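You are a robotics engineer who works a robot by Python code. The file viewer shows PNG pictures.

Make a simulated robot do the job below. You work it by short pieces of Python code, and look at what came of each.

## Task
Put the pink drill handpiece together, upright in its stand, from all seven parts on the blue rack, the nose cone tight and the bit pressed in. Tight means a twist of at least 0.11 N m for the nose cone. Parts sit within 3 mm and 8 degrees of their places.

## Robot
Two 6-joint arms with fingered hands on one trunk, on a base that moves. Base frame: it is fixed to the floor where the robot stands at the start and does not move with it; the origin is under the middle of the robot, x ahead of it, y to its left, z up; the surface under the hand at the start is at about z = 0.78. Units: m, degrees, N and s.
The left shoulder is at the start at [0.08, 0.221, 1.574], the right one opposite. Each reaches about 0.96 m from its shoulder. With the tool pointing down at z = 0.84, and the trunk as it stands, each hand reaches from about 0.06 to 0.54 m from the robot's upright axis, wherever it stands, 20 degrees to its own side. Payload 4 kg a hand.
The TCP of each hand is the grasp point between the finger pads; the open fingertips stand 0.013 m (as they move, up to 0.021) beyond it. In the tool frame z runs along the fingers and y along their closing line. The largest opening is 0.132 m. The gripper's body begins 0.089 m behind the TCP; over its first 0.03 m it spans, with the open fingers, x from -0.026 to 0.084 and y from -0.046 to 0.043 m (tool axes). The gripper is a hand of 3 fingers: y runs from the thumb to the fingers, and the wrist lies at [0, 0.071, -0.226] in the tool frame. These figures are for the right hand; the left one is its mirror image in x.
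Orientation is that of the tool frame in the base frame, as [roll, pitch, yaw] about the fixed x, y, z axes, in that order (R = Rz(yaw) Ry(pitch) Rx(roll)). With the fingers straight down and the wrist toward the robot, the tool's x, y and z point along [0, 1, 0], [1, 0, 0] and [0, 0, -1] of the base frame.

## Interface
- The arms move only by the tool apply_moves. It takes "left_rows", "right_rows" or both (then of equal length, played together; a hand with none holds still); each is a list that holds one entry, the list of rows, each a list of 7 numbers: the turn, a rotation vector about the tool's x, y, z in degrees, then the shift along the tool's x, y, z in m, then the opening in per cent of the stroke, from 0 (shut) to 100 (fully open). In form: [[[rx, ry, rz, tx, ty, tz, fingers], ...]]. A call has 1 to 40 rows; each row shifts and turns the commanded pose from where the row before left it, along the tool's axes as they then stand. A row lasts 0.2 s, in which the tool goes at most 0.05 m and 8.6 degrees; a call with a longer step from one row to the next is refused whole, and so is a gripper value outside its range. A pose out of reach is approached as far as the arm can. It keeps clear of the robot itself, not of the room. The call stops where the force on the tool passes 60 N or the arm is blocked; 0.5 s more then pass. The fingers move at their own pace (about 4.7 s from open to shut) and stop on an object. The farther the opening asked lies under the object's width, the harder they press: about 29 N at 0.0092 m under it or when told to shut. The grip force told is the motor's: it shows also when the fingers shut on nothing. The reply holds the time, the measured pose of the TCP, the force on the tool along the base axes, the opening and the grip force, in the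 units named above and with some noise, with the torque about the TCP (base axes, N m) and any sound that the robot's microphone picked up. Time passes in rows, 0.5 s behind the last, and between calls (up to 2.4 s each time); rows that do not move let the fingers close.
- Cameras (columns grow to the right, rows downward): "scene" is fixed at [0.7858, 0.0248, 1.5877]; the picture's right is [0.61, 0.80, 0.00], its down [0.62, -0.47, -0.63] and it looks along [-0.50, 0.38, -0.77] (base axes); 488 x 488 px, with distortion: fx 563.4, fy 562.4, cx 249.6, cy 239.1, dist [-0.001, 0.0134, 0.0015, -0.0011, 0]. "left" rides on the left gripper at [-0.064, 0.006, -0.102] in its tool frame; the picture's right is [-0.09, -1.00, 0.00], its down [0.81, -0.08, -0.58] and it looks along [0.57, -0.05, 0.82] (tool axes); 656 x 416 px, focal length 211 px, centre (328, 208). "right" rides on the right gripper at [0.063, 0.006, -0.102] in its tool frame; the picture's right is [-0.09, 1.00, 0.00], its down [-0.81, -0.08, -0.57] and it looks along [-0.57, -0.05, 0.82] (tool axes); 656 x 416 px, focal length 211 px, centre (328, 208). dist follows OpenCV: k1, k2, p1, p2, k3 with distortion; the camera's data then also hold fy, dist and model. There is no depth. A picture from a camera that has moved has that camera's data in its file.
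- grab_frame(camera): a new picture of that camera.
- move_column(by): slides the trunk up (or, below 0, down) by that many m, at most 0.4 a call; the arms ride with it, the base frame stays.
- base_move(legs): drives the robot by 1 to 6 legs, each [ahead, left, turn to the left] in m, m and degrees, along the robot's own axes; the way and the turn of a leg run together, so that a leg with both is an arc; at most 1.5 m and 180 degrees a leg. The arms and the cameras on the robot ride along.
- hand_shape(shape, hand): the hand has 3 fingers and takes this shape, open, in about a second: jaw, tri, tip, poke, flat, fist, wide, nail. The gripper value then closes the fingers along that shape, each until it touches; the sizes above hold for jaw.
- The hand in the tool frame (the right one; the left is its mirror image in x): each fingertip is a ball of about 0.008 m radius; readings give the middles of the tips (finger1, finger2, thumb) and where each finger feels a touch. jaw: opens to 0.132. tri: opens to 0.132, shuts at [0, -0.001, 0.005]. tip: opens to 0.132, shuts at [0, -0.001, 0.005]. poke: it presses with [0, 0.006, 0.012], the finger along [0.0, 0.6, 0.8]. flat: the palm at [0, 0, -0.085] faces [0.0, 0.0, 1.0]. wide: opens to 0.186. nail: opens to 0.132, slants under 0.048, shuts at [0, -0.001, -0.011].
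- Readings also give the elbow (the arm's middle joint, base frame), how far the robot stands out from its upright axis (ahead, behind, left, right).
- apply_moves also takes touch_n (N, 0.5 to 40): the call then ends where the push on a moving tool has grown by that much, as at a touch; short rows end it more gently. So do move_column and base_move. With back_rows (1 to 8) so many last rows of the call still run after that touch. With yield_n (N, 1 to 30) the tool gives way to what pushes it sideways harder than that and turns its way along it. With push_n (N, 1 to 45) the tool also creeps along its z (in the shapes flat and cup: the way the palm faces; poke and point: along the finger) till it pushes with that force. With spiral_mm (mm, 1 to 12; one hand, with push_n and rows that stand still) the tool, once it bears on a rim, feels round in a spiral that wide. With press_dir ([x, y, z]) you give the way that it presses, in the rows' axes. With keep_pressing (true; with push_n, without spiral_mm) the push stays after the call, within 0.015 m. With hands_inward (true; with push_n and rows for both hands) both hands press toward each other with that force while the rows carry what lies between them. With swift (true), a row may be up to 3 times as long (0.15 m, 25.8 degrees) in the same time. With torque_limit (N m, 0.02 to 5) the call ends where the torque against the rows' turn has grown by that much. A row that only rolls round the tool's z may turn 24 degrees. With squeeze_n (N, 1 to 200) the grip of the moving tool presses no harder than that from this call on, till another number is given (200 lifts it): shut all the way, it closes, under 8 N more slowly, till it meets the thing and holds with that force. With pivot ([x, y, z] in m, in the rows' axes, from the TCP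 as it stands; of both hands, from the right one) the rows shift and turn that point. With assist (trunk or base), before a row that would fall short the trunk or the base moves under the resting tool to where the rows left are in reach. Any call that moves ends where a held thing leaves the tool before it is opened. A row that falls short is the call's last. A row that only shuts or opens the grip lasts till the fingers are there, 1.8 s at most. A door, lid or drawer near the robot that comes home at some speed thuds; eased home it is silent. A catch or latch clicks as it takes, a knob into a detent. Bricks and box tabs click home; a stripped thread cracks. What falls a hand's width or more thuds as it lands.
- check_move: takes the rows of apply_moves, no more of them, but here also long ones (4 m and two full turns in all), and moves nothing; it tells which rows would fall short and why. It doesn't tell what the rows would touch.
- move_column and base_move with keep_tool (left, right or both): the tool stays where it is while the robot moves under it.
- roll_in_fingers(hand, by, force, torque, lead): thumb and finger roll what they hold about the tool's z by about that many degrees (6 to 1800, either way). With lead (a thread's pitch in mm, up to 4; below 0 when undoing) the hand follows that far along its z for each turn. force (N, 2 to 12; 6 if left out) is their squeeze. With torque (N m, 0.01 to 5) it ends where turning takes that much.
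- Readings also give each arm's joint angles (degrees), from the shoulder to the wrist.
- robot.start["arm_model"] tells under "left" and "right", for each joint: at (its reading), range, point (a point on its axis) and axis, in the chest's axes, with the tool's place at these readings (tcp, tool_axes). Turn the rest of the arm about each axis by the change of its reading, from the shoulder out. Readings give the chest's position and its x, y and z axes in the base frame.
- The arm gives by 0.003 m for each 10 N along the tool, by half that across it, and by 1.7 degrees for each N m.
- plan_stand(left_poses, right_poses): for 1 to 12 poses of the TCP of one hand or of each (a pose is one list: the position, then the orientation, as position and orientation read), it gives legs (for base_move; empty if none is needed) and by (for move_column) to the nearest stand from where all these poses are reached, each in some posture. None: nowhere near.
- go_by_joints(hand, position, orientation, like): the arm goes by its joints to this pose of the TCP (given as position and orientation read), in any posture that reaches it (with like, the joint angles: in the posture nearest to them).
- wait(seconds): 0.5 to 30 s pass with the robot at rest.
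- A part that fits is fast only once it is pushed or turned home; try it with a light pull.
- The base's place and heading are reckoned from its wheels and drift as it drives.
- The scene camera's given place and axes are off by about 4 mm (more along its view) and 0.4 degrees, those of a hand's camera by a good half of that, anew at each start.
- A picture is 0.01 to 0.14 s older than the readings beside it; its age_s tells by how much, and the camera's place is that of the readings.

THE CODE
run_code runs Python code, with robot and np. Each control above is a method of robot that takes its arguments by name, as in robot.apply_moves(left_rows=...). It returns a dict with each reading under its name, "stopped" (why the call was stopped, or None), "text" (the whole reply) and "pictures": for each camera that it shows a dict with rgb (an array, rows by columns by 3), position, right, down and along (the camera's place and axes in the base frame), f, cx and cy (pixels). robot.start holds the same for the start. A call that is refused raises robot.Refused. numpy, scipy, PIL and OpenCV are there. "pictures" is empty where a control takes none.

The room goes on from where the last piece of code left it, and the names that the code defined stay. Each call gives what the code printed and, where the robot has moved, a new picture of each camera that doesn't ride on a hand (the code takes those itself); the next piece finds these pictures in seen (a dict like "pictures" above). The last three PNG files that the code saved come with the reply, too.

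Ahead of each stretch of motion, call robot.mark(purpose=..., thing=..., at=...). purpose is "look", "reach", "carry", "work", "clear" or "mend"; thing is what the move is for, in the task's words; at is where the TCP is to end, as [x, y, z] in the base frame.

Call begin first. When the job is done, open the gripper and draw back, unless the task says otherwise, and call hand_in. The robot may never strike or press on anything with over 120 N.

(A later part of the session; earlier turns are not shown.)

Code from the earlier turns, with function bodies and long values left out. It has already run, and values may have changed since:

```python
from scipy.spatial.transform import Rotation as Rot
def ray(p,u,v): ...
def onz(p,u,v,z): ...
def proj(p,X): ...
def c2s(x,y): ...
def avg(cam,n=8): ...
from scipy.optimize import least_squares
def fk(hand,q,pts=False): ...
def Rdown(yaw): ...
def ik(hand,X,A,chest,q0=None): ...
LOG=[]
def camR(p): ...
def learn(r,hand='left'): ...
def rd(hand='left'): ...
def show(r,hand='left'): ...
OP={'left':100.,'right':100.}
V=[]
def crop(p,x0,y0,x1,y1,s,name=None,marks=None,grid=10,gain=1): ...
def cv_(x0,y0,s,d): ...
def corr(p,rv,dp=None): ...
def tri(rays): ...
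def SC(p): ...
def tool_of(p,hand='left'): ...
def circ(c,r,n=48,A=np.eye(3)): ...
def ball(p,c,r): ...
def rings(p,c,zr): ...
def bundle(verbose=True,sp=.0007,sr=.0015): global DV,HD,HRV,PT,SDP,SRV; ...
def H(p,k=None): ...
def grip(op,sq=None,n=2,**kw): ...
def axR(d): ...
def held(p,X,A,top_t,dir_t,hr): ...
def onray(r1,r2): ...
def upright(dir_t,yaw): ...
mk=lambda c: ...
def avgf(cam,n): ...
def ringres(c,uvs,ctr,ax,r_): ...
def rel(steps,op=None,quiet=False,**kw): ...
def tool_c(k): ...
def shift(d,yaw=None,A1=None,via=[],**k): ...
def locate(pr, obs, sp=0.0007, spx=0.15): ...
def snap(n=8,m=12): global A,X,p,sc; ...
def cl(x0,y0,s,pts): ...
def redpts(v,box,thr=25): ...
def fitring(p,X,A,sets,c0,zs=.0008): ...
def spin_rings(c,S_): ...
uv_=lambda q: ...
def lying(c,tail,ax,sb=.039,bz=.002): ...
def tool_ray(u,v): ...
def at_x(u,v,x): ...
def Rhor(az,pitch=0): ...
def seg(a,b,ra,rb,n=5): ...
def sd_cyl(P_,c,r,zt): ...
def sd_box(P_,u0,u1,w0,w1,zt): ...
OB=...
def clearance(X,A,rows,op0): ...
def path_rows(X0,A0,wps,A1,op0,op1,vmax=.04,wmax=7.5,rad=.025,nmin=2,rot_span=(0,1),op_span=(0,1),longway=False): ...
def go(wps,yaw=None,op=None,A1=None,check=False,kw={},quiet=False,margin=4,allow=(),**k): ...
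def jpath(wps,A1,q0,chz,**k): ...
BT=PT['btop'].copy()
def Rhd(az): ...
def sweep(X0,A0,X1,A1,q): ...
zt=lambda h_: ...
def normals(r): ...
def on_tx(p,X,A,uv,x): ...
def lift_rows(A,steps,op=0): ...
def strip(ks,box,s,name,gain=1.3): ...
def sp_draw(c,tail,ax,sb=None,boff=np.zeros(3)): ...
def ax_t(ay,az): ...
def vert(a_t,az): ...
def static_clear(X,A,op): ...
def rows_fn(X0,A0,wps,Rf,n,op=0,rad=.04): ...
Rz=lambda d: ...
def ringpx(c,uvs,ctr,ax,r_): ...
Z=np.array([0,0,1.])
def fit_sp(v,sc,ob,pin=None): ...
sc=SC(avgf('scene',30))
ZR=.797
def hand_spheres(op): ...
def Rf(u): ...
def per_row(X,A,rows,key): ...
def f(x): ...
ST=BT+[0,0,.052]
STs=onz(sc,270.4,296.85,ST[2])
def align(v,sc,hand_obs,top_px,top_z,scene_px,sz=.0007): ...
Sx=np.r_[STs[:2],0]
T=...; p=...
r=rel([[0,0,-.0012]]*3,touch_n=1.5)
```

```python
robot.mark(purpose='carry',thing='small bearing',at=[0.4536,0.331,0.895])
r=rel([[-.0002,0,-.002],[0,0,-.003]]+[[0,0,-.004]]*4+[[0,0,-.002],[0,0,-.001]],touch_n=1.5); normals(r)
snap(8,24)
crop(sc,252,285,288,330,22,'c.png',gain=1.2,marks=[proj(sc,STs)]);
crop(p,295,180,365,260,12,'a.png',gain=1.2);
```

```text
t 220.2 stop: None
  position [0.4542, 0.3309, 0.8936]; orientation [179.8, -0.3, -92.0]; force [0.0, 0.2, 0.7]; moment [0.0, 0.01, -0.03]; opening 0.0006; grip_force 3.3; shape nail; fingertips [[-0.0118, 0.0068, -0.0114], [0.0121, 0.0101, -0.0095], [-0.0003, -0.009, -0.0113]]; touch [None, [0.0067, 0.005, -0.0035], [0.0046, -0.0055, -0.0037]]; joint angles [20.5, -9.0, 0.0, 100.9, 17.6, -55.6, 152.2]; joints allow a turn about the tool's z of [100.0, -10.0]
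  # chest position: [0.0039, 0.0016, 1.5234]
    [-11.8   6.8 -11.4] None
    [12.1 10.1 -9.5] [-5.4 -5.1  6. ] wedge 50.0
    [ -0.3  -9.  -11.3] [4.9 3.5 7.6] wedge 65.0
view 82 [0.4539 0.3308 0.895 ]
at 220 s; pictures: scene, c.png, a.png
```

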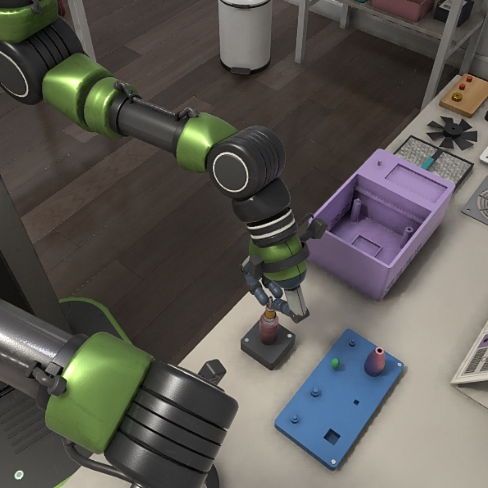

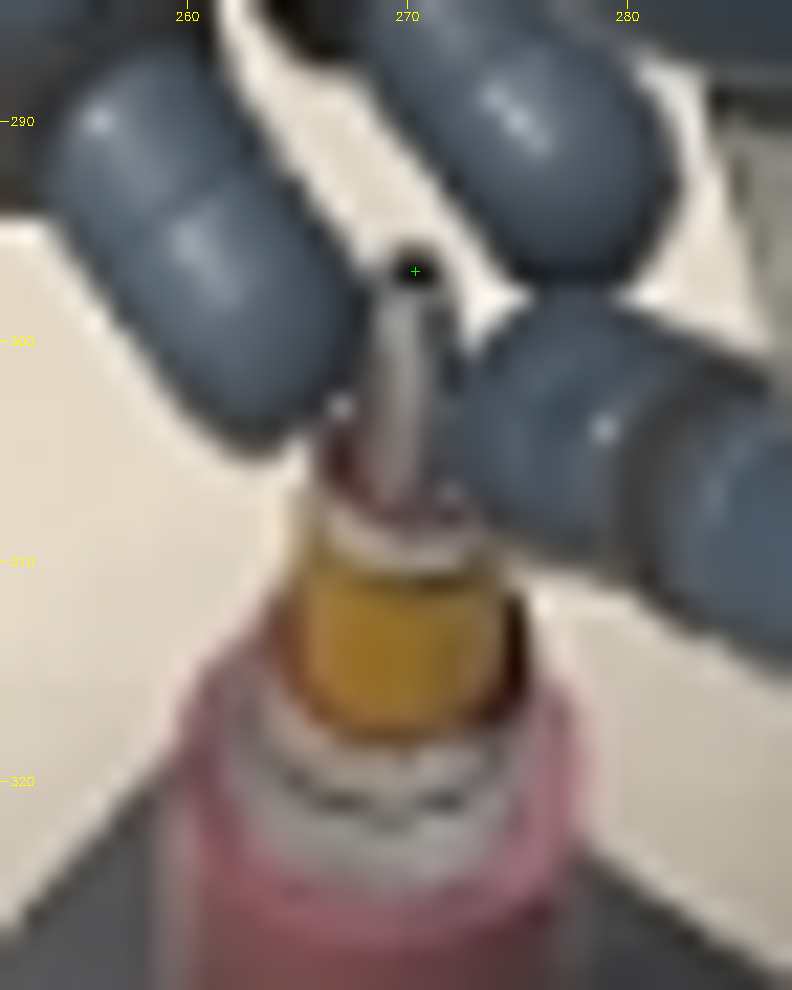

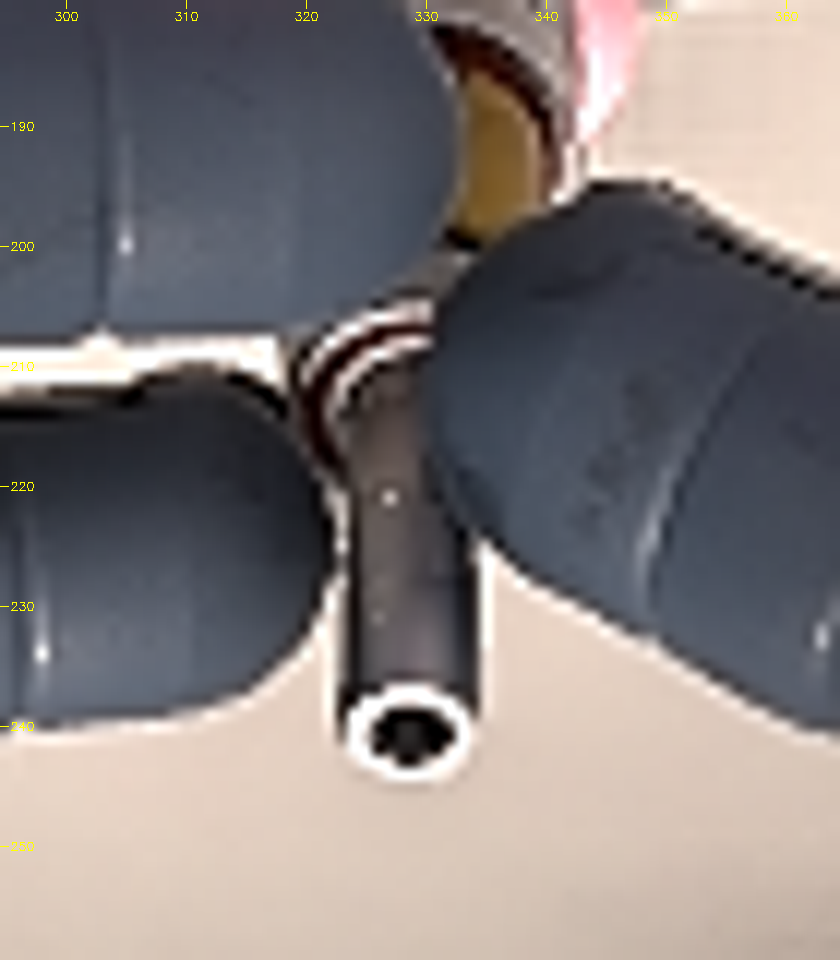

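```python
X,A=rd(); robot.mark(purpose='clear',thing='small bearing',at=[float(X[0]),float(X[1]),.948])
r=grip(16,None,1)
if r['left_opening']<.017: r=grip(16,None,1)
assert not r.get('left_touch')
r=rel([[0,0,.004],[0,0,.009],[0,0,.013],[0,0,.013],[0,0,.010],[0,0,.005]],op=30)
assert r['left_position'][2]>.944
robot.mark(purpose='reach',thing='nose cone',at=[0.591,0.421,0.813])
r=robot.hand_shape(shape='tip',hand='left'); SHAPE='tip'; OP['left']=100; show(r)
snap(8,24)
crop(sc,252,285,288,330,22,'c.png',gain=1.2,marks=[proj(sc,STs),proj(sc,Sx+[0,0,BT[2]+.029])]);
crop(p,295,125,365,200,12,'a.png',gain=1.1,marks=rings(p,BT,[(BT[2]-.008,.0142),(BT[2]+.029,.0065),(ST[2],.003)]));
c=H(V[65]); cb=PT['cone']
crop(c,470,40,656,210,6,'b.png',marks=[q+[5,-3] for q in rings(c,cb,[(ZR,.0142),(ZR+.01,.0142),(ZR+.02,.014),(ZR+.03,.0125),(ZR+.04,.0102),(ZR+.056,.006)])]);
```

```text
t 221.4 stop: None
  position [0.4543, 0.3311, 0.8935]; orientation [179.8, -0.3, -92.0]; force [0.2, -0.1, 0.2]; mean force [-0.05, 0.08, 0.4]; moment [0.0, -0.01, 0.0]; opening 0.0202; grip_force 0.1; shape nail; fingertips [[-0.0123, 0.0182, -0.011], [0.0113, 0.0191, -0.0096], [0.0009, -0.0203, -0.0119]]; joint angles [20.5, -9.0, 0.0, 100.9, 17.6, -55.5, 152.2]; joints allow a turn about the tool's z of [100.0, -10.0]
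  # chest position: [0.0039, 0.0017, 1.5234]
t 223.0 stop: None
  position [0.453, 0.3311, 0.9463]; orientation [179.9, -0.3, -92.0]; force [0.7, -0.3, -0.4]; moment [0.03, -0.02, -0.01]; opening 0.0383; grip_force 0.1; shape nail; fingertips [[-0.0114, 0.0279, -0.0111], [0.0121, 0.0278, -0.0103], [-0.0002, -0.0286, -0.0106]]; joint angles [20.7, -9.2, 0.0, 110.0, 16.2, -64.0, 155.0]; joints allow a turn about the tool's z of [90.0, -10.0]
  # chest position: [0.004, 0.0017, 1.5234]
t 223.9 stop: None
  position [0.453, 0.3311, 0.9463]; orientation [179.8, -0.3, -92.0]; force [1.0, 0.3, 1.0]; moment [-0.01, 0.0, -0.01]; opening 0.129; grip_force 0.1; shape tip; fingertips [[-0.0121, 0.0714, 0.0061], [0.0126, 0.0709, 0.0062], [0.0, -0.074, 0.0036]]; joint angles [20.7, -9.2, 0.0, 109.9, 16.2, -64.0, 155.0]
  # chest position: [0.004, 0.0017, 1.5234]
view 83 [0.4536 0.3312 0.9465]
at 224 s; pictures: scene, c.png, a.png, b.png
```

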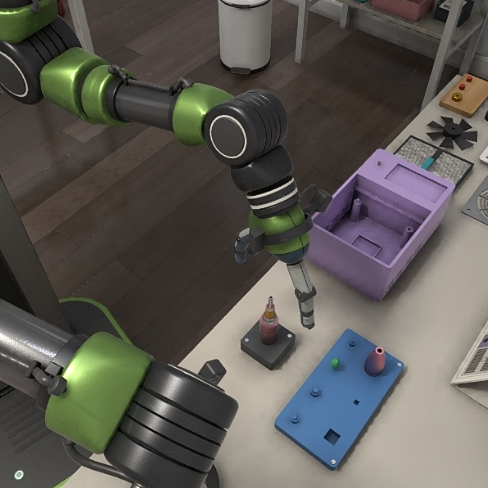

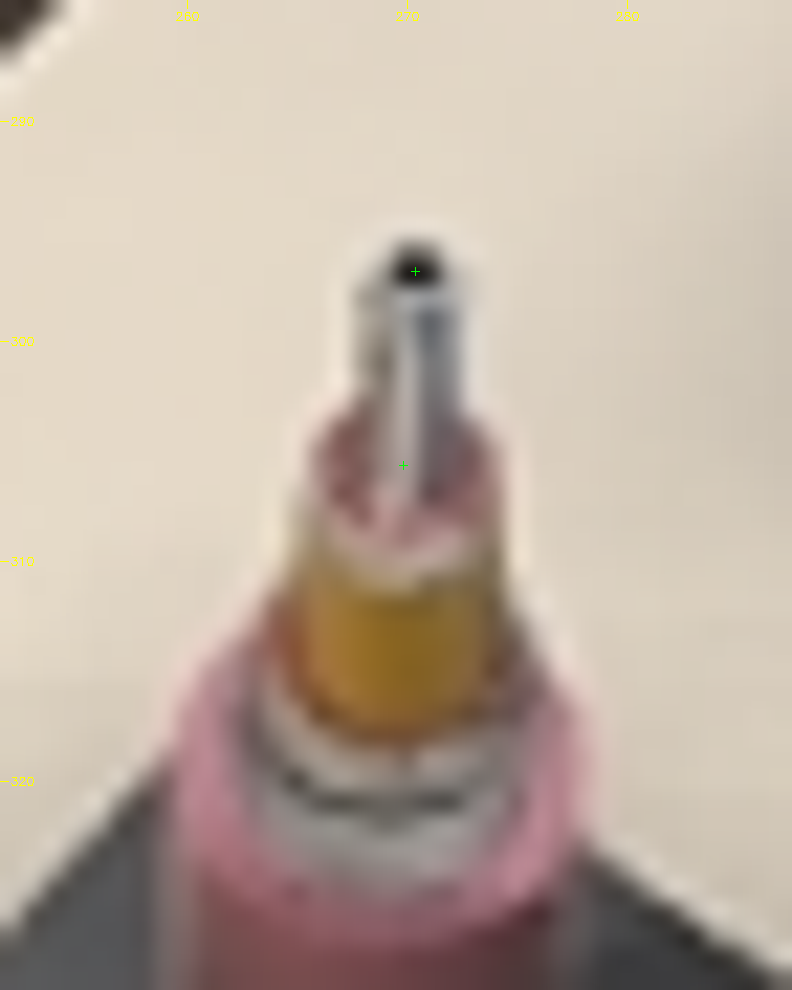

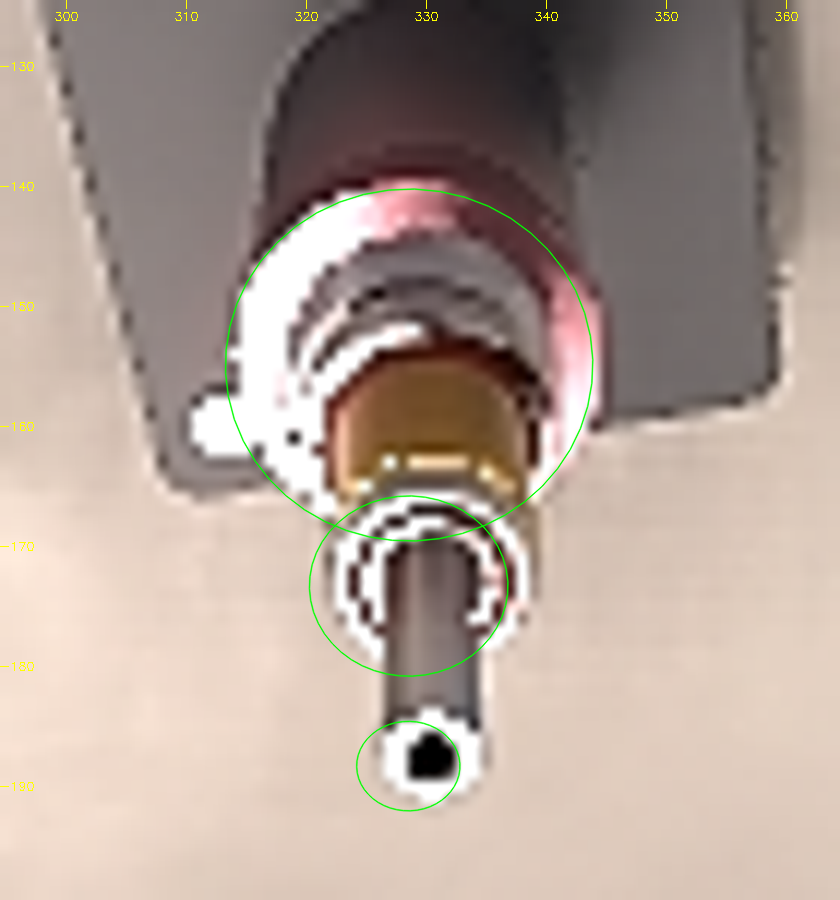

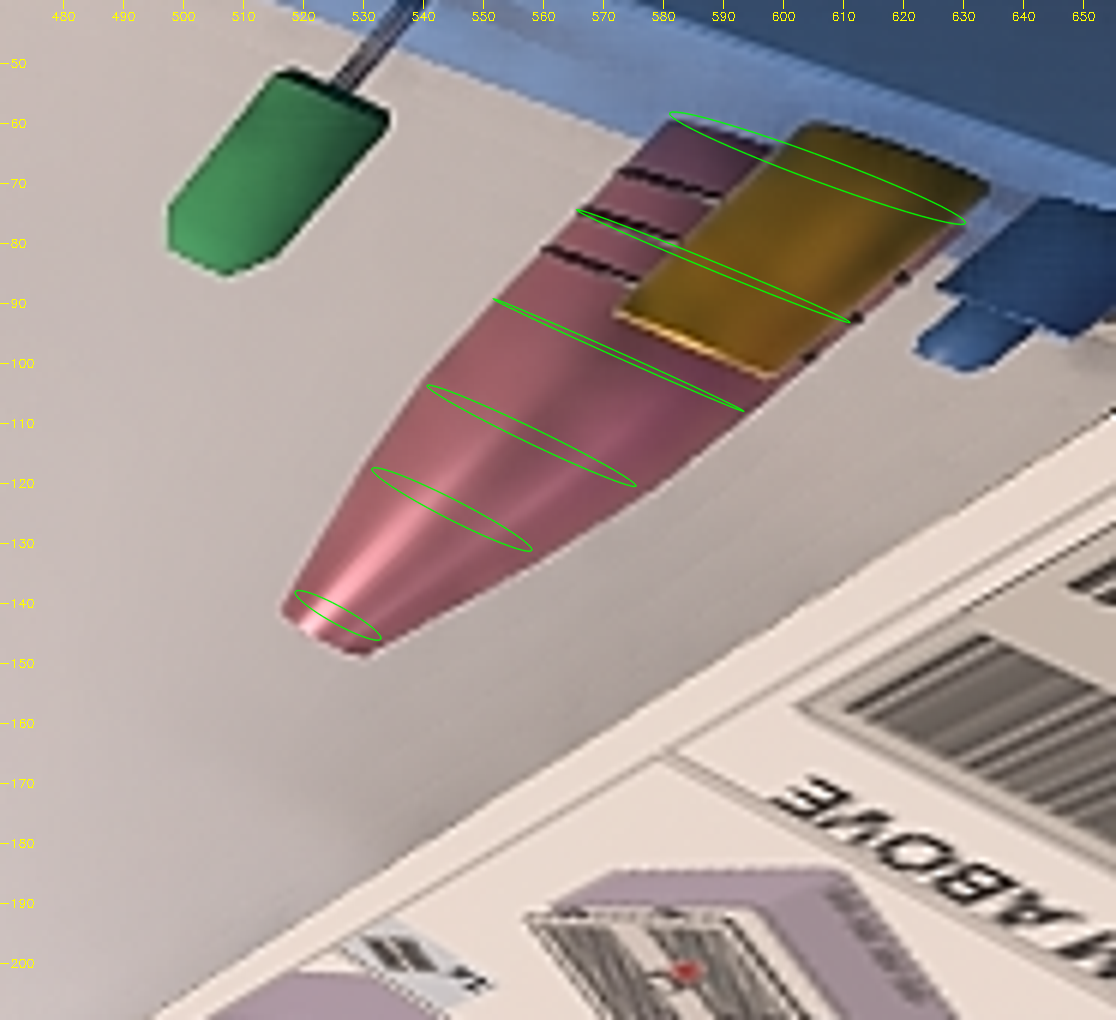

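```python
OB['spindle']=lambda q:np.minimum(np.minimum(sd_cyl(q,BT,.0035,.922),sd_cyl(q,BT,.0075,.899)),sd_cyl(q,BT,.01,.878))
X,A=rd()
for yaw in (268,262,255):
    A1=Rdown(yaw); Xg=np.r_[PT['cone'][:2],.8137]-A1@np.array([0.0005,.0015,0])
    wps=[(.56,.405,.935),Xg+[0,0,.075],Xg+[0,0,.028]]
    rows=path_rows(X,A,wps,A1,100,30,vmax=.012,rad=.04)
    if 'every row' in robot.check_move(left_rows=[rows+[[0,0,0,0,0,.03,30]]])['text']: break
print(yaw)
r=go(wps,A1=A1,op=29,vmax=.013,rad=.04,op_span=(0,.8))
snap(8,24)
crop(p,280,130,380,230,9,'a.png',gain=1.1,marks=rings(p,PT['cone'],[(ZR,.0142),(.8532,.006)]));
crop(sc,350,330,400,390,15,'c.png',gain=1.2);
```

```text
268
20 rows; clearance {'rack': 31.9, 'cone': 8.8, 'bit': 29.0, 'spindle': 24.8, 'pegsl': 29.7}
t 228.3 stop: None
  position [0.5911, 0.4208, 0.8447]; orientation [179.9, 0.0, -92.1]; force [-0.3, -0.2, 0.2]; moment [0.0, 0.01, -0.01]; opening 0.0394; grip_force 0.2; shape tip; fingertips [[-0.0123, 0.028, 0.0054], [0.0124, 0.0264, 0.005], [0.0, -0.0278, 0.0041]]; joint angles [24.7, 18.4, 0.0, 59.6, 24.7, -43.8, 140.4]; joints allow a turn about the tool's z of [70.0, -10.0]
  # chest position: [0.0046, 0.0026, 1.5232]
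view 84 [0.5918 0.4193 0.8437]
at 228 s; pictures: scene, a.png, c.png
```

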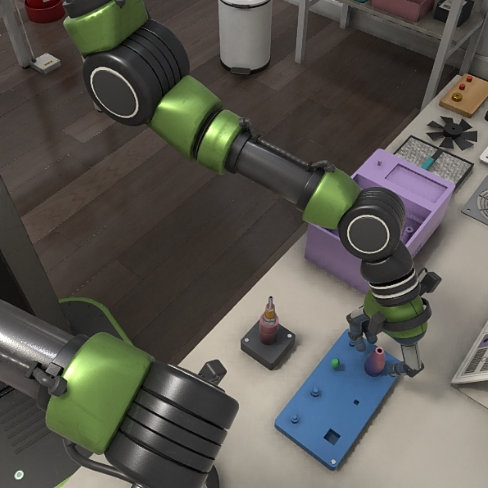

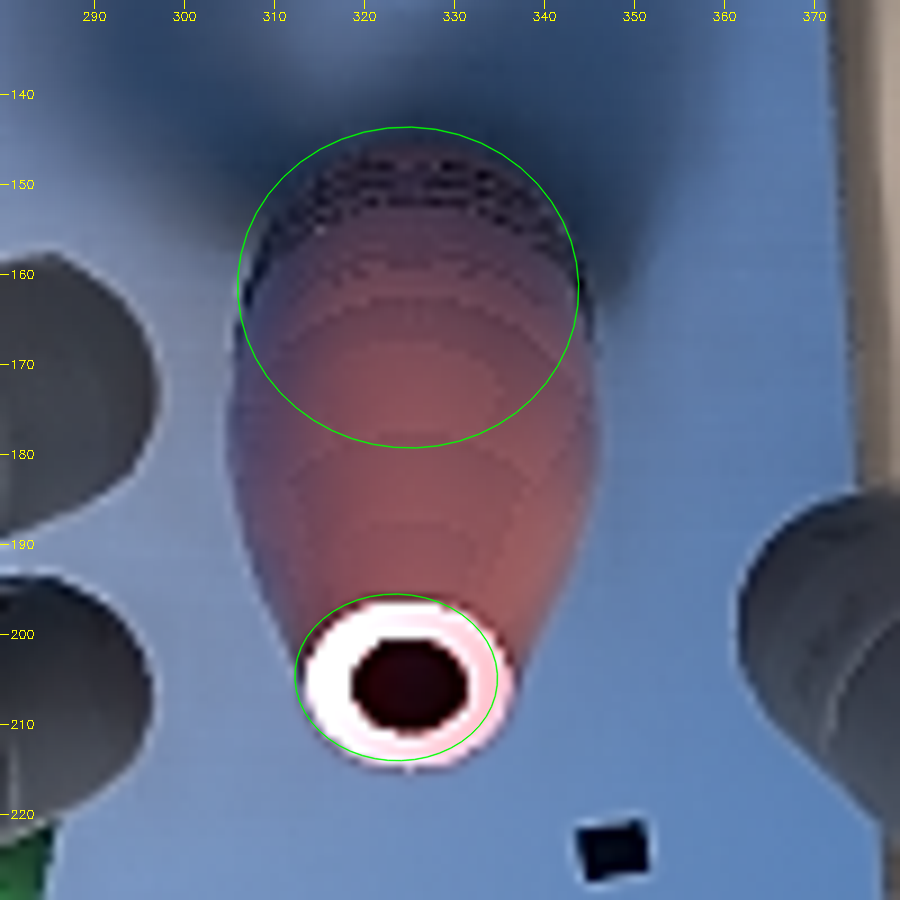

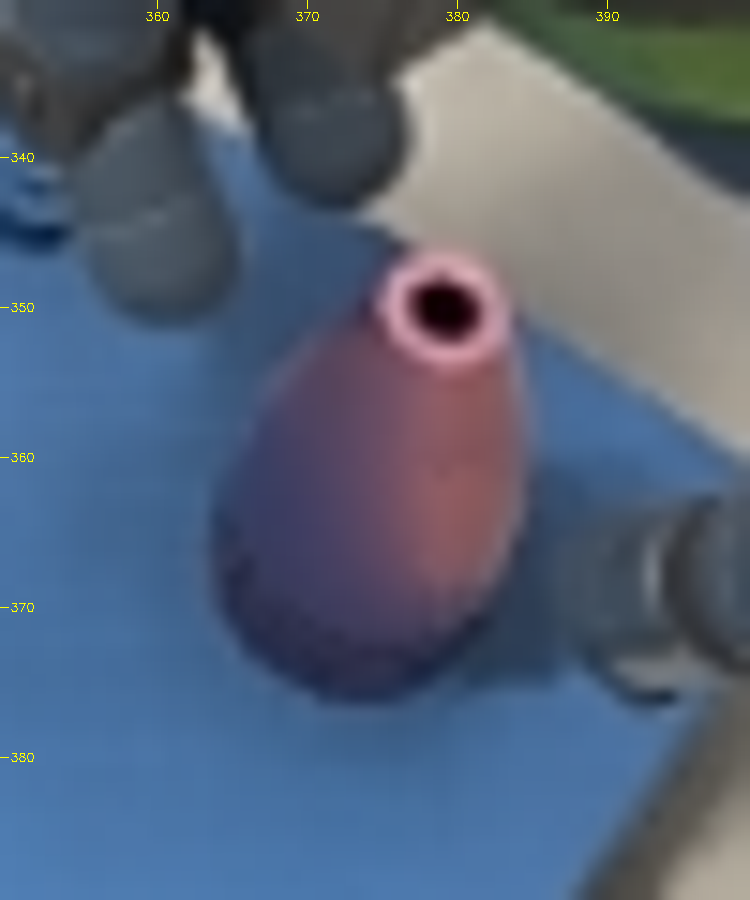

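```python
q=onz(p,*cl(280,130,9,[(410,685)])[0],X[2]+(.8535-.8442)); tq=A.T@(q-X); print(tq)
d=A@np.array([tq[0]-.0005,tq[1]-.0022,0]); d[2]=0
r=rel([d/2+[0,0,-.004],d/2+[0,0,-.008],[0,0,-.008],[0,0,-.007],[0,0,-.0035]],op=26)
snap(6,2); crop(p,280,150,380,270,8,'a.png',gain=1.1)
r=grip(0,6,3); normals(r)
snap(8,24); crop(p,280,150,380,270,8,'b.png',gain=1.1);
```

```text
[-0.0011  0.0025 -0.0093]
t 229.7 stop: None
  position [0.59, 0.4242, 0.8127]; orientation [179.9, 0.0, -92.1]; force [-0.1, 0.2, -0.9]; moment [0.0, -0.02, 0.03]; opening 0.036; grip_force 0.0; shape tip; fingertips [[-0.0124, 0.0242, 0.0046], [0.0117, 0.0254, 0.0049], [-0.0007, -0.0269, 0.0048]]; joint angles [25.0, 21.2, 0.0, 49.8, 28.6, -37.6, 135.2]; joints allow a turn about the tool's z of [50.0, -20.0]
  # chest position: [0.0047, 0.0026, 1.5232]
view 85 [0.5911 0.4226 0.8131]
t 231.7 stop: None
  position [0.59, 0.424, 0.8126]; orientation [179.9, 0.0, -92.1]; force [-0.3, -0.4, 0.5]; mean force [0.0, 0.15, 0.24]; moment [-0.01, 0.01, -0.02]; opening 0.0219; grip_force 5.4; shape tip; fingertips [[-0.0124, 0.0175, 0.005], [0.0118, 0.0199, 0.0049], [0.0002, -0.0183, 0.0035]]; touch [[-0.0066, 0.0125, 0.0047], [0.0093, 0.0134, 0.0042], [0.0022, -0.0108, 0.0043]]; joint angles [25.0, 21.3, 0.0, 49.7, 28.7, -37.5, 135.2]; joints allow a turn about the tool's z of [50.0, -20.0]
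  # chest position: [0.0046, 0.0026, 1.5232]
    [-12.4  17.5   5. ] [ 5.8 -5.  -0.3] wedge -3.0
    [11.8 19.9  4.9] [-2.5 -6.5 -0.7] wedge -6.0
    [  0.2 -18.3   3.5] [2.  7.5 0.8] wedge 6.0
view 86 [0.5911 0.4225 0.813 ]
at 232 s; pictures: scene, a.png, b.png
```

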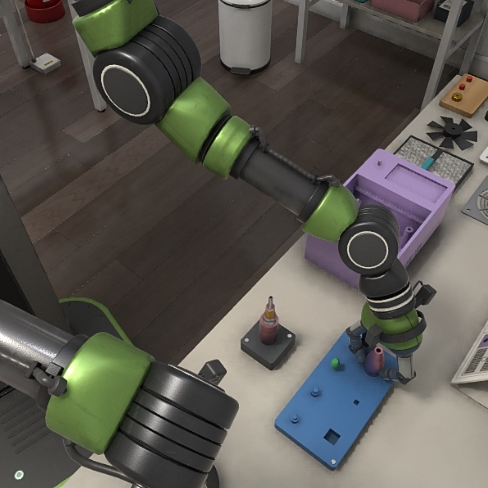

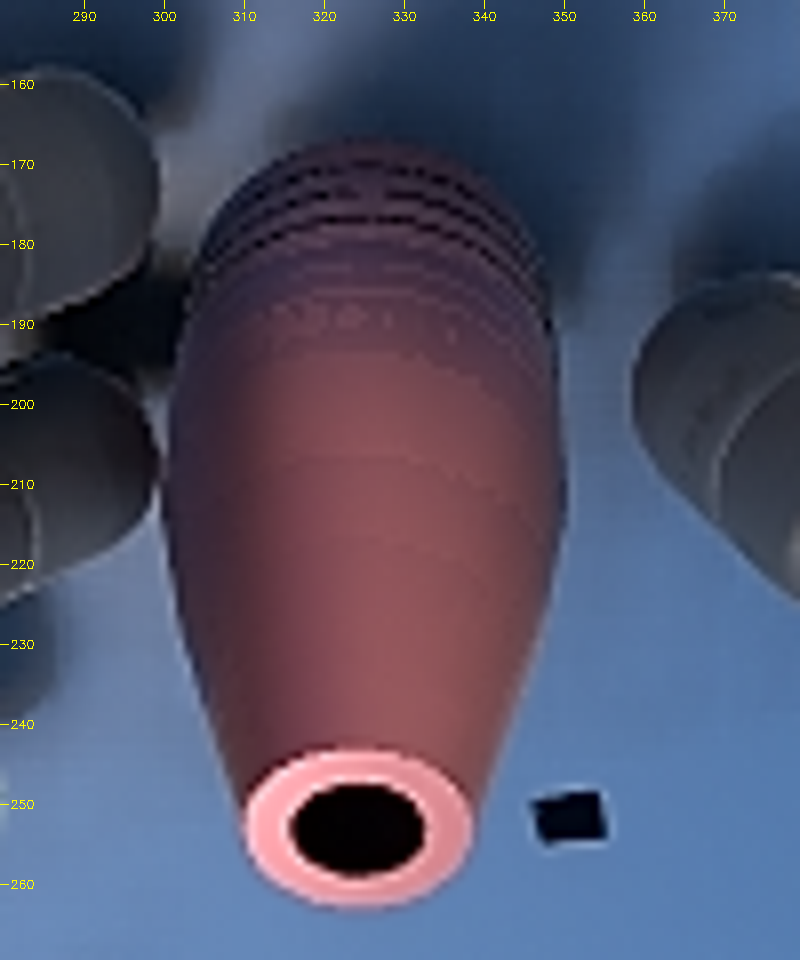

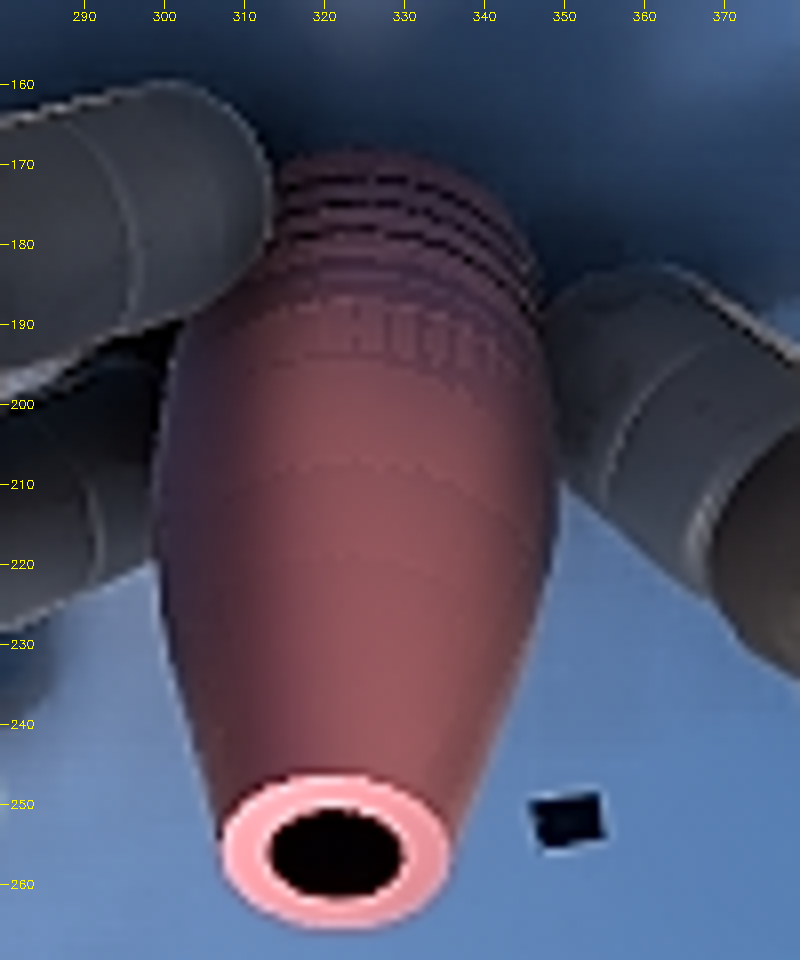

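```python
del OB['cone']
robot.mark(purpose='carry',thing='nose cone',at=[0.456,0.324,0.884])
r=rel([[0,0,.003],[0,0,.006],[0,0,.009],[0,0,.009],[0,0,.005]]); normals(r)
snap(8,24); crop(p,285,160,365,270,10,'b.png',gain=1.1)
crop(sc,355,320,405,380,15,'c.png',gain=1.2);
```

```text
t 233.2 stop: None
  position [0.5903, 0.4243, 0.8445]; orientation [179.9, 0.1, -92.1]; force [0.4, 0.0, -0.1]; moment [0.01, -0.01, 0.01]; opening 0.0218; grip_force 5.4; shape tip; fingertips [[-0.0125, 0.0168, 0.004], [0.0118, 0.0199, 0.0049], [0.0002, -0.0183, 0.0035]]; touch [[-0.0053, 0.0131, 0.0039], [0.0104, 0.0144, 0.0044], [0.0023, -0.0111, 0.0033]]; joint angles [25.0, 18.5, 0.0, 59.7, 24.9, -43.9, 140.1]; joints allow a turn about the tool's z of [70.0, -20.0]
  # chest position: [0.0044, 0.0026, 1.5232]
    [-12.5  16.8   4. ] [ 7.2 -3.7 -0.1] wedge -2.0
    [11.8 19.9  4.9] [-1.4 -5.5 -0.5] wedge -5.0
    [  0.2 -18.3   3.5] [ 2.1  7.2 -0.2] wedge -2.0
view 87 [0.5909 0.4241 0.8448]
at 233 s; pictures: scene, b.png, c.png
```

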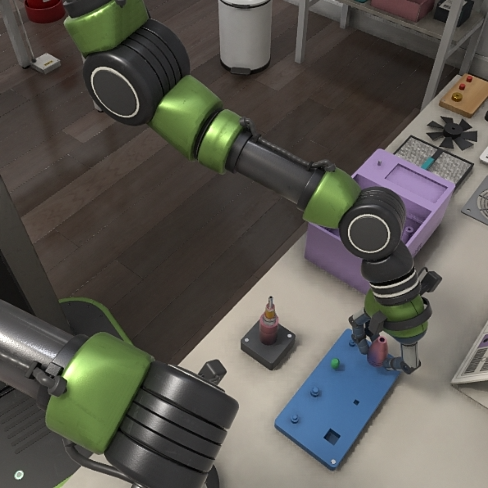

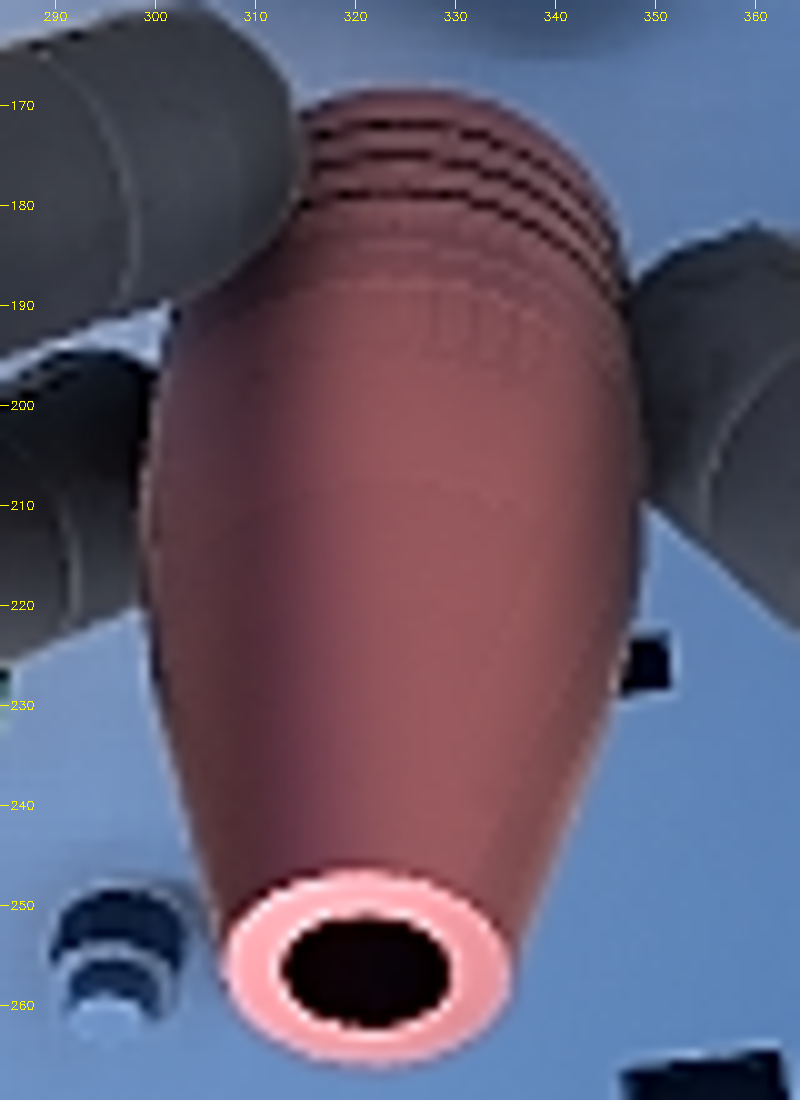

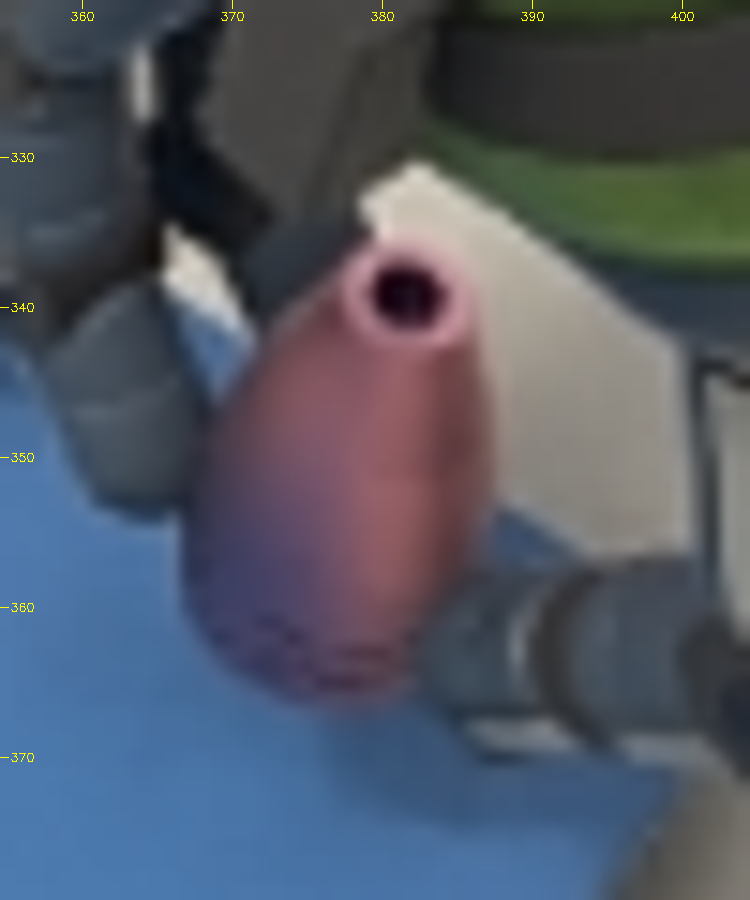

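```python
def cone_pose(v,top_px,base_pts,zt=-.0407,zb=.0158):
    c=H(v);X0,A0=tool_of(v)
    def f(x):
        T=X0+A0@np.r_[x[:2],zt];B=X0+A0@np.r_[x[2:4],zb]; ax=(T-B)/np.linalg.norm(T-B)
        return np.r_[proj(c,T)-top_px,ringpx(c,base_pts,B,ax,.0142)]
    s=least_squares(f,np.zeros(4),x_scale=.001); print(s.x*1000,np.round(s.fun,2)); return np.r_[s.x[:2],zt],np.r_[s.x[2:],zb]
T0,B0=cone_pose(V[85],cl(280,150,8,[(359,829)])[0],cl(280,150,8,[(360,136),(290,150),(235,192),(430,150),(490,192),(530,255)]))
T1,B1=cone_pose(V[87],cl(285,160,10,[(367,970)])[0],cl(285,160,10,[(410,87),(350,95),(305,113),(480,98),(545,135),(595,188),(625,250)]))
A85=tool_of(V[85])[1]; print('ref tilt',A85@(T0-B0)*1000)
```

```text
[1.414  2.2879 2.2878 2.7726] [ 0.01 -0.03  0.4   0.23 -0.66  0.21 -0.3  -0.23]
[3.6278 3.4628 3.1059 2.343 ] [ 0.   -0.02  0.25  0.   -0.33  0.32 -0.12 -0.27  0.06]
ref tilt [ 0.5576  0.8433 56.4998]
at 233 s; pictures: none, as the robot has not moved
```

```python
cB=B1.copy(); cT=B1+[.0014,.0016,-.0555]; cdir=(cB-cT)/np.linalg.norm(cB-cT)
X,A=rd(); A1=upright(cdir,266); tgt=BT+[0,0,.042]-A1@cB
r=go([X+[-.005,-.005,.09],tgt+[.015,.01,.04],tgt+[0,0,.026],tgt],A1=A1,vmax=.014,rad=.04); normals(r)
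snap(8,24)
crop(p,285,135,365,270,8,'a.png',gain=1.,marks=rings(p,BT,[(BT[2]-.008,.0142)]))
crop(sc,250,272,290,330,18,'c.png',gain=1.2);
```

```text
22 rows; clearance {'rack': 36.5, 'spindle': -1.2}
Traceback (most recent call last):
  File "code143", line 4, in <module>
    r=go([X+[-.005,-.005,.09],tgt+[.015,.01,.04],tgt+[0,0,.026],tgt],A1=A1,vmax=.014,rad=.04); normals(r)
  File "code52", line 63, in go
    assert all(b>=margin for a,b in c.items() if a not in allow),'too close'
           ~~~^^^^^^^^^^^^^^^^^^^^^^^^^^^^^^^^^^^^^^^^^^^^^^^^^^
AssertionError: too close
at 233 s; pictures: scene
```

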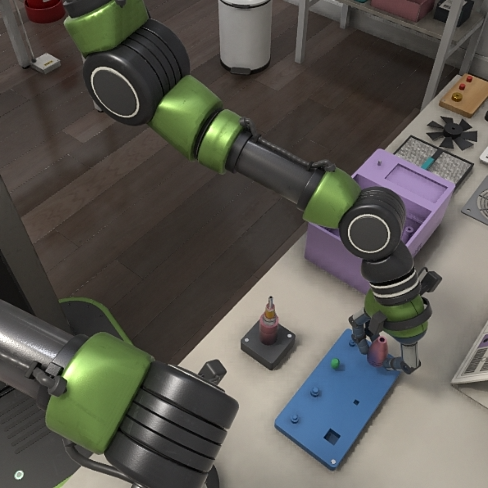

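```python
tgt=BT+[0,0,.056]-A1@cB
r=go([X+[-.005,-.005,.09],tgt+[.015,.01,.028],tgt+[0,0,.014],tgt],A1=A1,vmax=.014,rad=.04); normals(r)
snap(8,24)
crop(p,285,130,365,270,8,'a.png',gain=1.,marks=rings(p,BT,[(BT[2]-.008,.0142)]))
crop(sc,250,265,290,330,16,'c.png',gain=1.2,marks=[proj(sc,X+A@cT)]+rings(sc,X+A@cB,[((X+A@cB)[2],.0142)]));
```

```text
21 rows; clearance {'rack': 36.5, 'spindle': 7.8}
t 237.7 stop: None
  position [0.4563, 0.3251, 0.9392]; orientation [178.6, -1.6, -94.0]; force [0.9, -0.2, -1.0]; moment [0.02, 0.01, -0.01]; opening 0.0213; grip_force 6.3; shape tip; fingertips [[-0.0126, 0.0167, 0.0055], [0.0118, 0.0199, 0.0049], [0.0002, -0.0183, 0.0035]]; touch [[-0.006, 0.0127, 0.0048], [0.0102, 0.0142, 0.0042], [0.0023, -0.0107, 0.0039]]; joint angles [20.3, -8.0, 0.0, 107.8, 17.7, -65.2, 153.8]; joints allow a turn about the tool's z of [80.0, -10.0]
  # chest position: [0.005, 0.0022, 1.5235]
    [-12.6  16.7   5.5] [ 6.6 -4.  -0.7] wedge -10.0
    [11.8 19.9  4.9] [-1.6 -5.7 -0.7] wedge -7.0
    [  0.2 -18.3   3.5] [2.1 7.6 0.4] wedge 3.0
view 88 [0.4548 0.3239 0.9401]
at 238 s; pictures: scene, a.png, c.png
```

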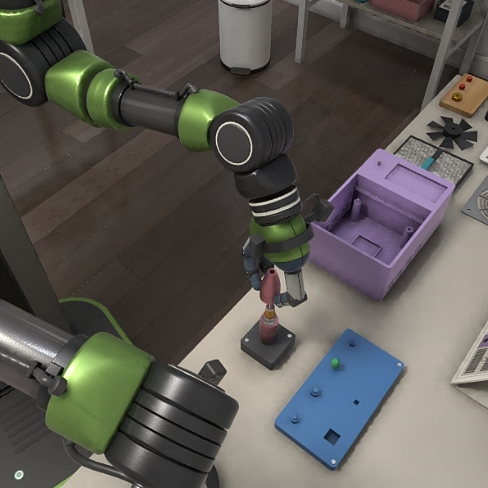

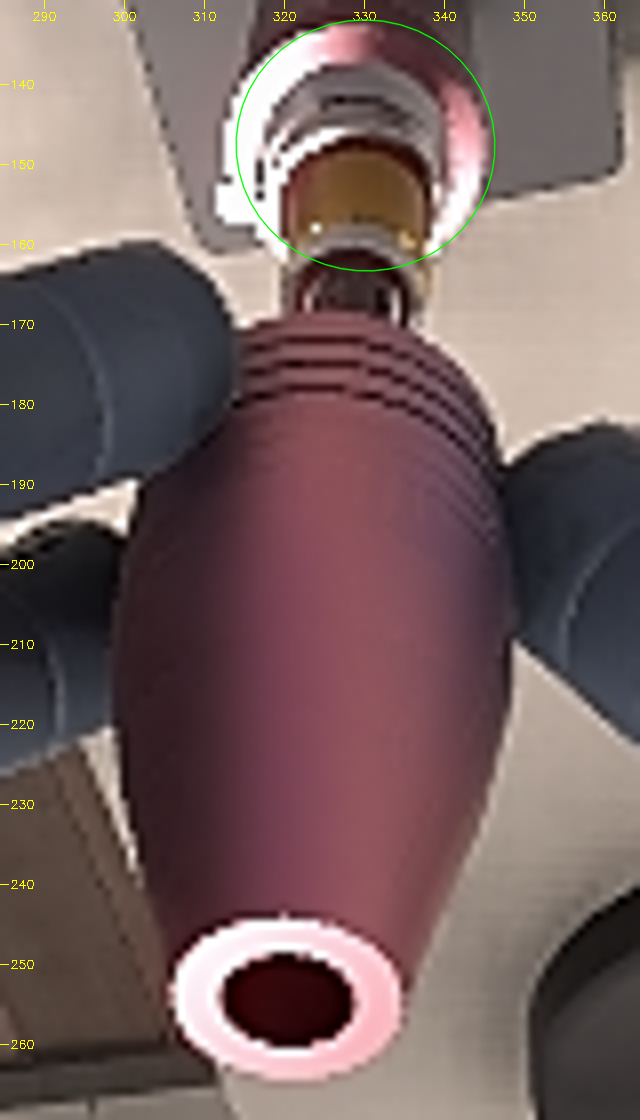

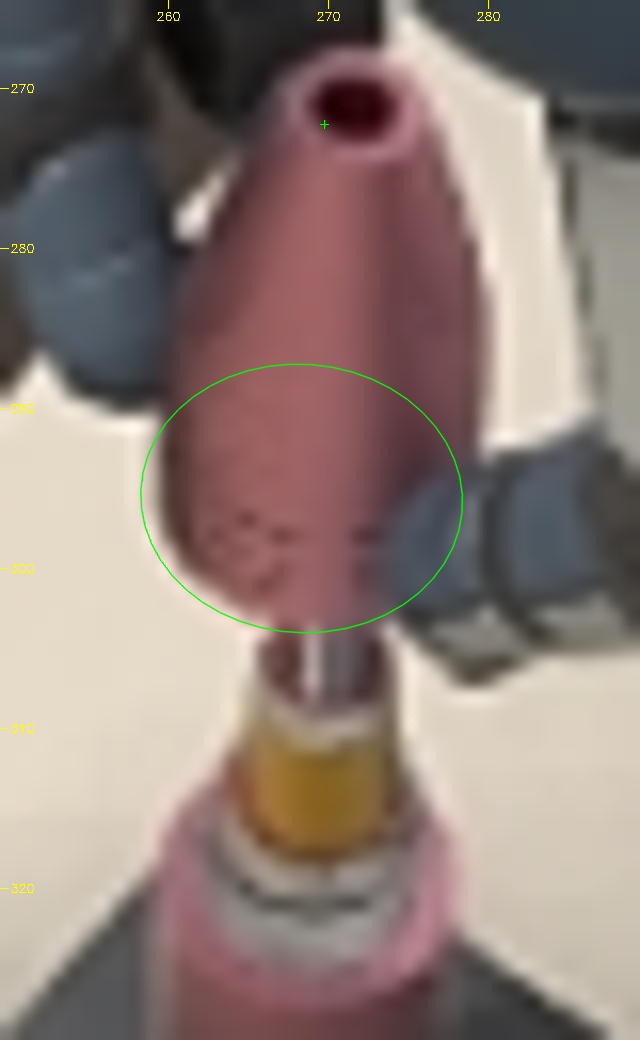

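```python
def fit_cone(v,sc,o):
    X0,A0=tool_of(v)
    def un(x):
        c=H(v);c['position']=c['position']+x[:3];Xc=X0+x[:3]
        return c,Xc,Xc+A0@np.r_[x[3:5],-.0402+x[7]],Xc+A0@np.r_[x[5:7],.0158+x[7]]
    def f(x):
        c,Xc,T,B=un(x); ax=(T-B)/np.linalg.norm(T-B)
        r_=[x[:3]/.001,[x[7]/.001],(proj(c,T)-o['ht'])/.3,ringpx(c,o['hb'],B,ax,.0141)/.5,(proj(sc,T)-o['st'])/.2]
        if 'sb' in o: r_.append(ringpx(sc,o['sb'],B,ax,.0141)/.35)
        if 'hsh' in o: r_.append(ringpx(c,o['hsh'],BT-Z*.008,Z,.0142)/.5)
        for k in ('sA','sB'):
            if k in o: r_.append((proj(c,PT[k])-o[k])/.5)
        return np.concatenate(r_)
    s=least_squares(f,np.zeros(8),x_scale=.001); c,Xc,T,B=un(s.x)
    print(s.x*1000,np.round(s.fun,1),'\ntop-BT',(T-BT)*1000,'base-BT',(B-BT)*1000); return c,Xc,A0,T,B
o=dict(ht=cl(285,130,8,[(288,1000)])[0],hb=cl(285,130,8,[(240,328),(285,311),(330,308),(385,318),(440,350),(478,395)]),hsh=cl(285,130,8,[(355,22),(290,40),(245,85),(227,145),(420,40),(468,85),(489,145),(475,205)]),
 st=cl(250,265,16,[(353,108)])[0],sb=cl(250,265,16,[(158,490),(180,565),(240,607),(310,624),(370,618)]))
p,X,A,T,B=fit_cone(V[88],sc,o)
```

```text
[ 0.7164  0.4657  0.3479  2.6044  3.8709  2.705   2.5324 -0.3583] [ 0.7  0.5  0.3 -0.4 -0.2  0.1 -0.5  0.2  0.2  0.3 -0.2 -0.5  0.4  0.4 -0.8  0.5 -0.  -0.1 -0.   0.2  0.2  0.3  0.6 -0.4 -0.3  0.4  0.3] 
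top-BT [ -0.8039   0.367  112.2488] base-BT [-1.1632 -1.3672 56.2607]
at 238 s; pictures: none, as the robot has not moved
```

```python
def fix_rows(X,A,T,B,Bgoal,dz,op=0):
    ax=(T-B)/np.linalg.norm(T-B); rv=np.cross(ax,Z); n=3
    Bt=A.T@(B-X); rows=[];Xp,Ap=X,A; z=B[2]
    for i,d in enumerate(dz):
        k=min((i+1)/n,1); An=Rot.from_rotvec(rv*k).as_matrix()@A; z-=d
        Xn=np.r_[B[:2]+(Bgoal[:2]-B[:2])*k,z]-An@Bt
        rows.append([float(v) for v in np.r_[np.degrees(Rot.from_matrix(Ap.T@An).as_rotvec()),Ap.T@(Xn-Xp),op]]);Xp,Ap=Xn,An
    return rows
rows=fix_rows(X,A,T,B,BT+[.0002,.0002,0],[.003,.004]+[.0048]*7+[.004])
r=robot.apply_moves(left_rows=[rows],touch_n=1.5); LOG.append(r); show(r)
snap(8,24)
crop(p,285,140,375,270,8,'a.png',gain=1.)
crop(sc,250,280,290,335,18,'c.png',gain=1.2);
```

```text
t 240.2 stop: None
  position [0.4558, 0.3264, 0.8937]; orientation [178.8, 0.4, -94.0]; force [0.1, -0.7, -0.5]; moment [-0.02, 0.02, -0.03]; opening 0.0213; grip_force 5.9; shape tip; fingertips [[-0.0126, 0.0167, 0.0055], [0.0118, 0.0199, 0.0049], [0.0002, -0.0183, 0.0035]]; touch [[-0.0069, 0.0133, 0.0048], [0.0102, 0.0143, 0.0051], [0.0019, -0.0108, 0.0038]]; joint angles [19.3, -8.3, 0.0, 100.6, 17.0, -56.9, 151.7]; joints allow a turn about the tool's z of [100.0, -10.0]
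  # chest position: [0.0047, 0.002, 1.5235]
view 89 [0.4568 0.326  0.8952]
at 240 s; pictures: scene, a.png, c.png
```

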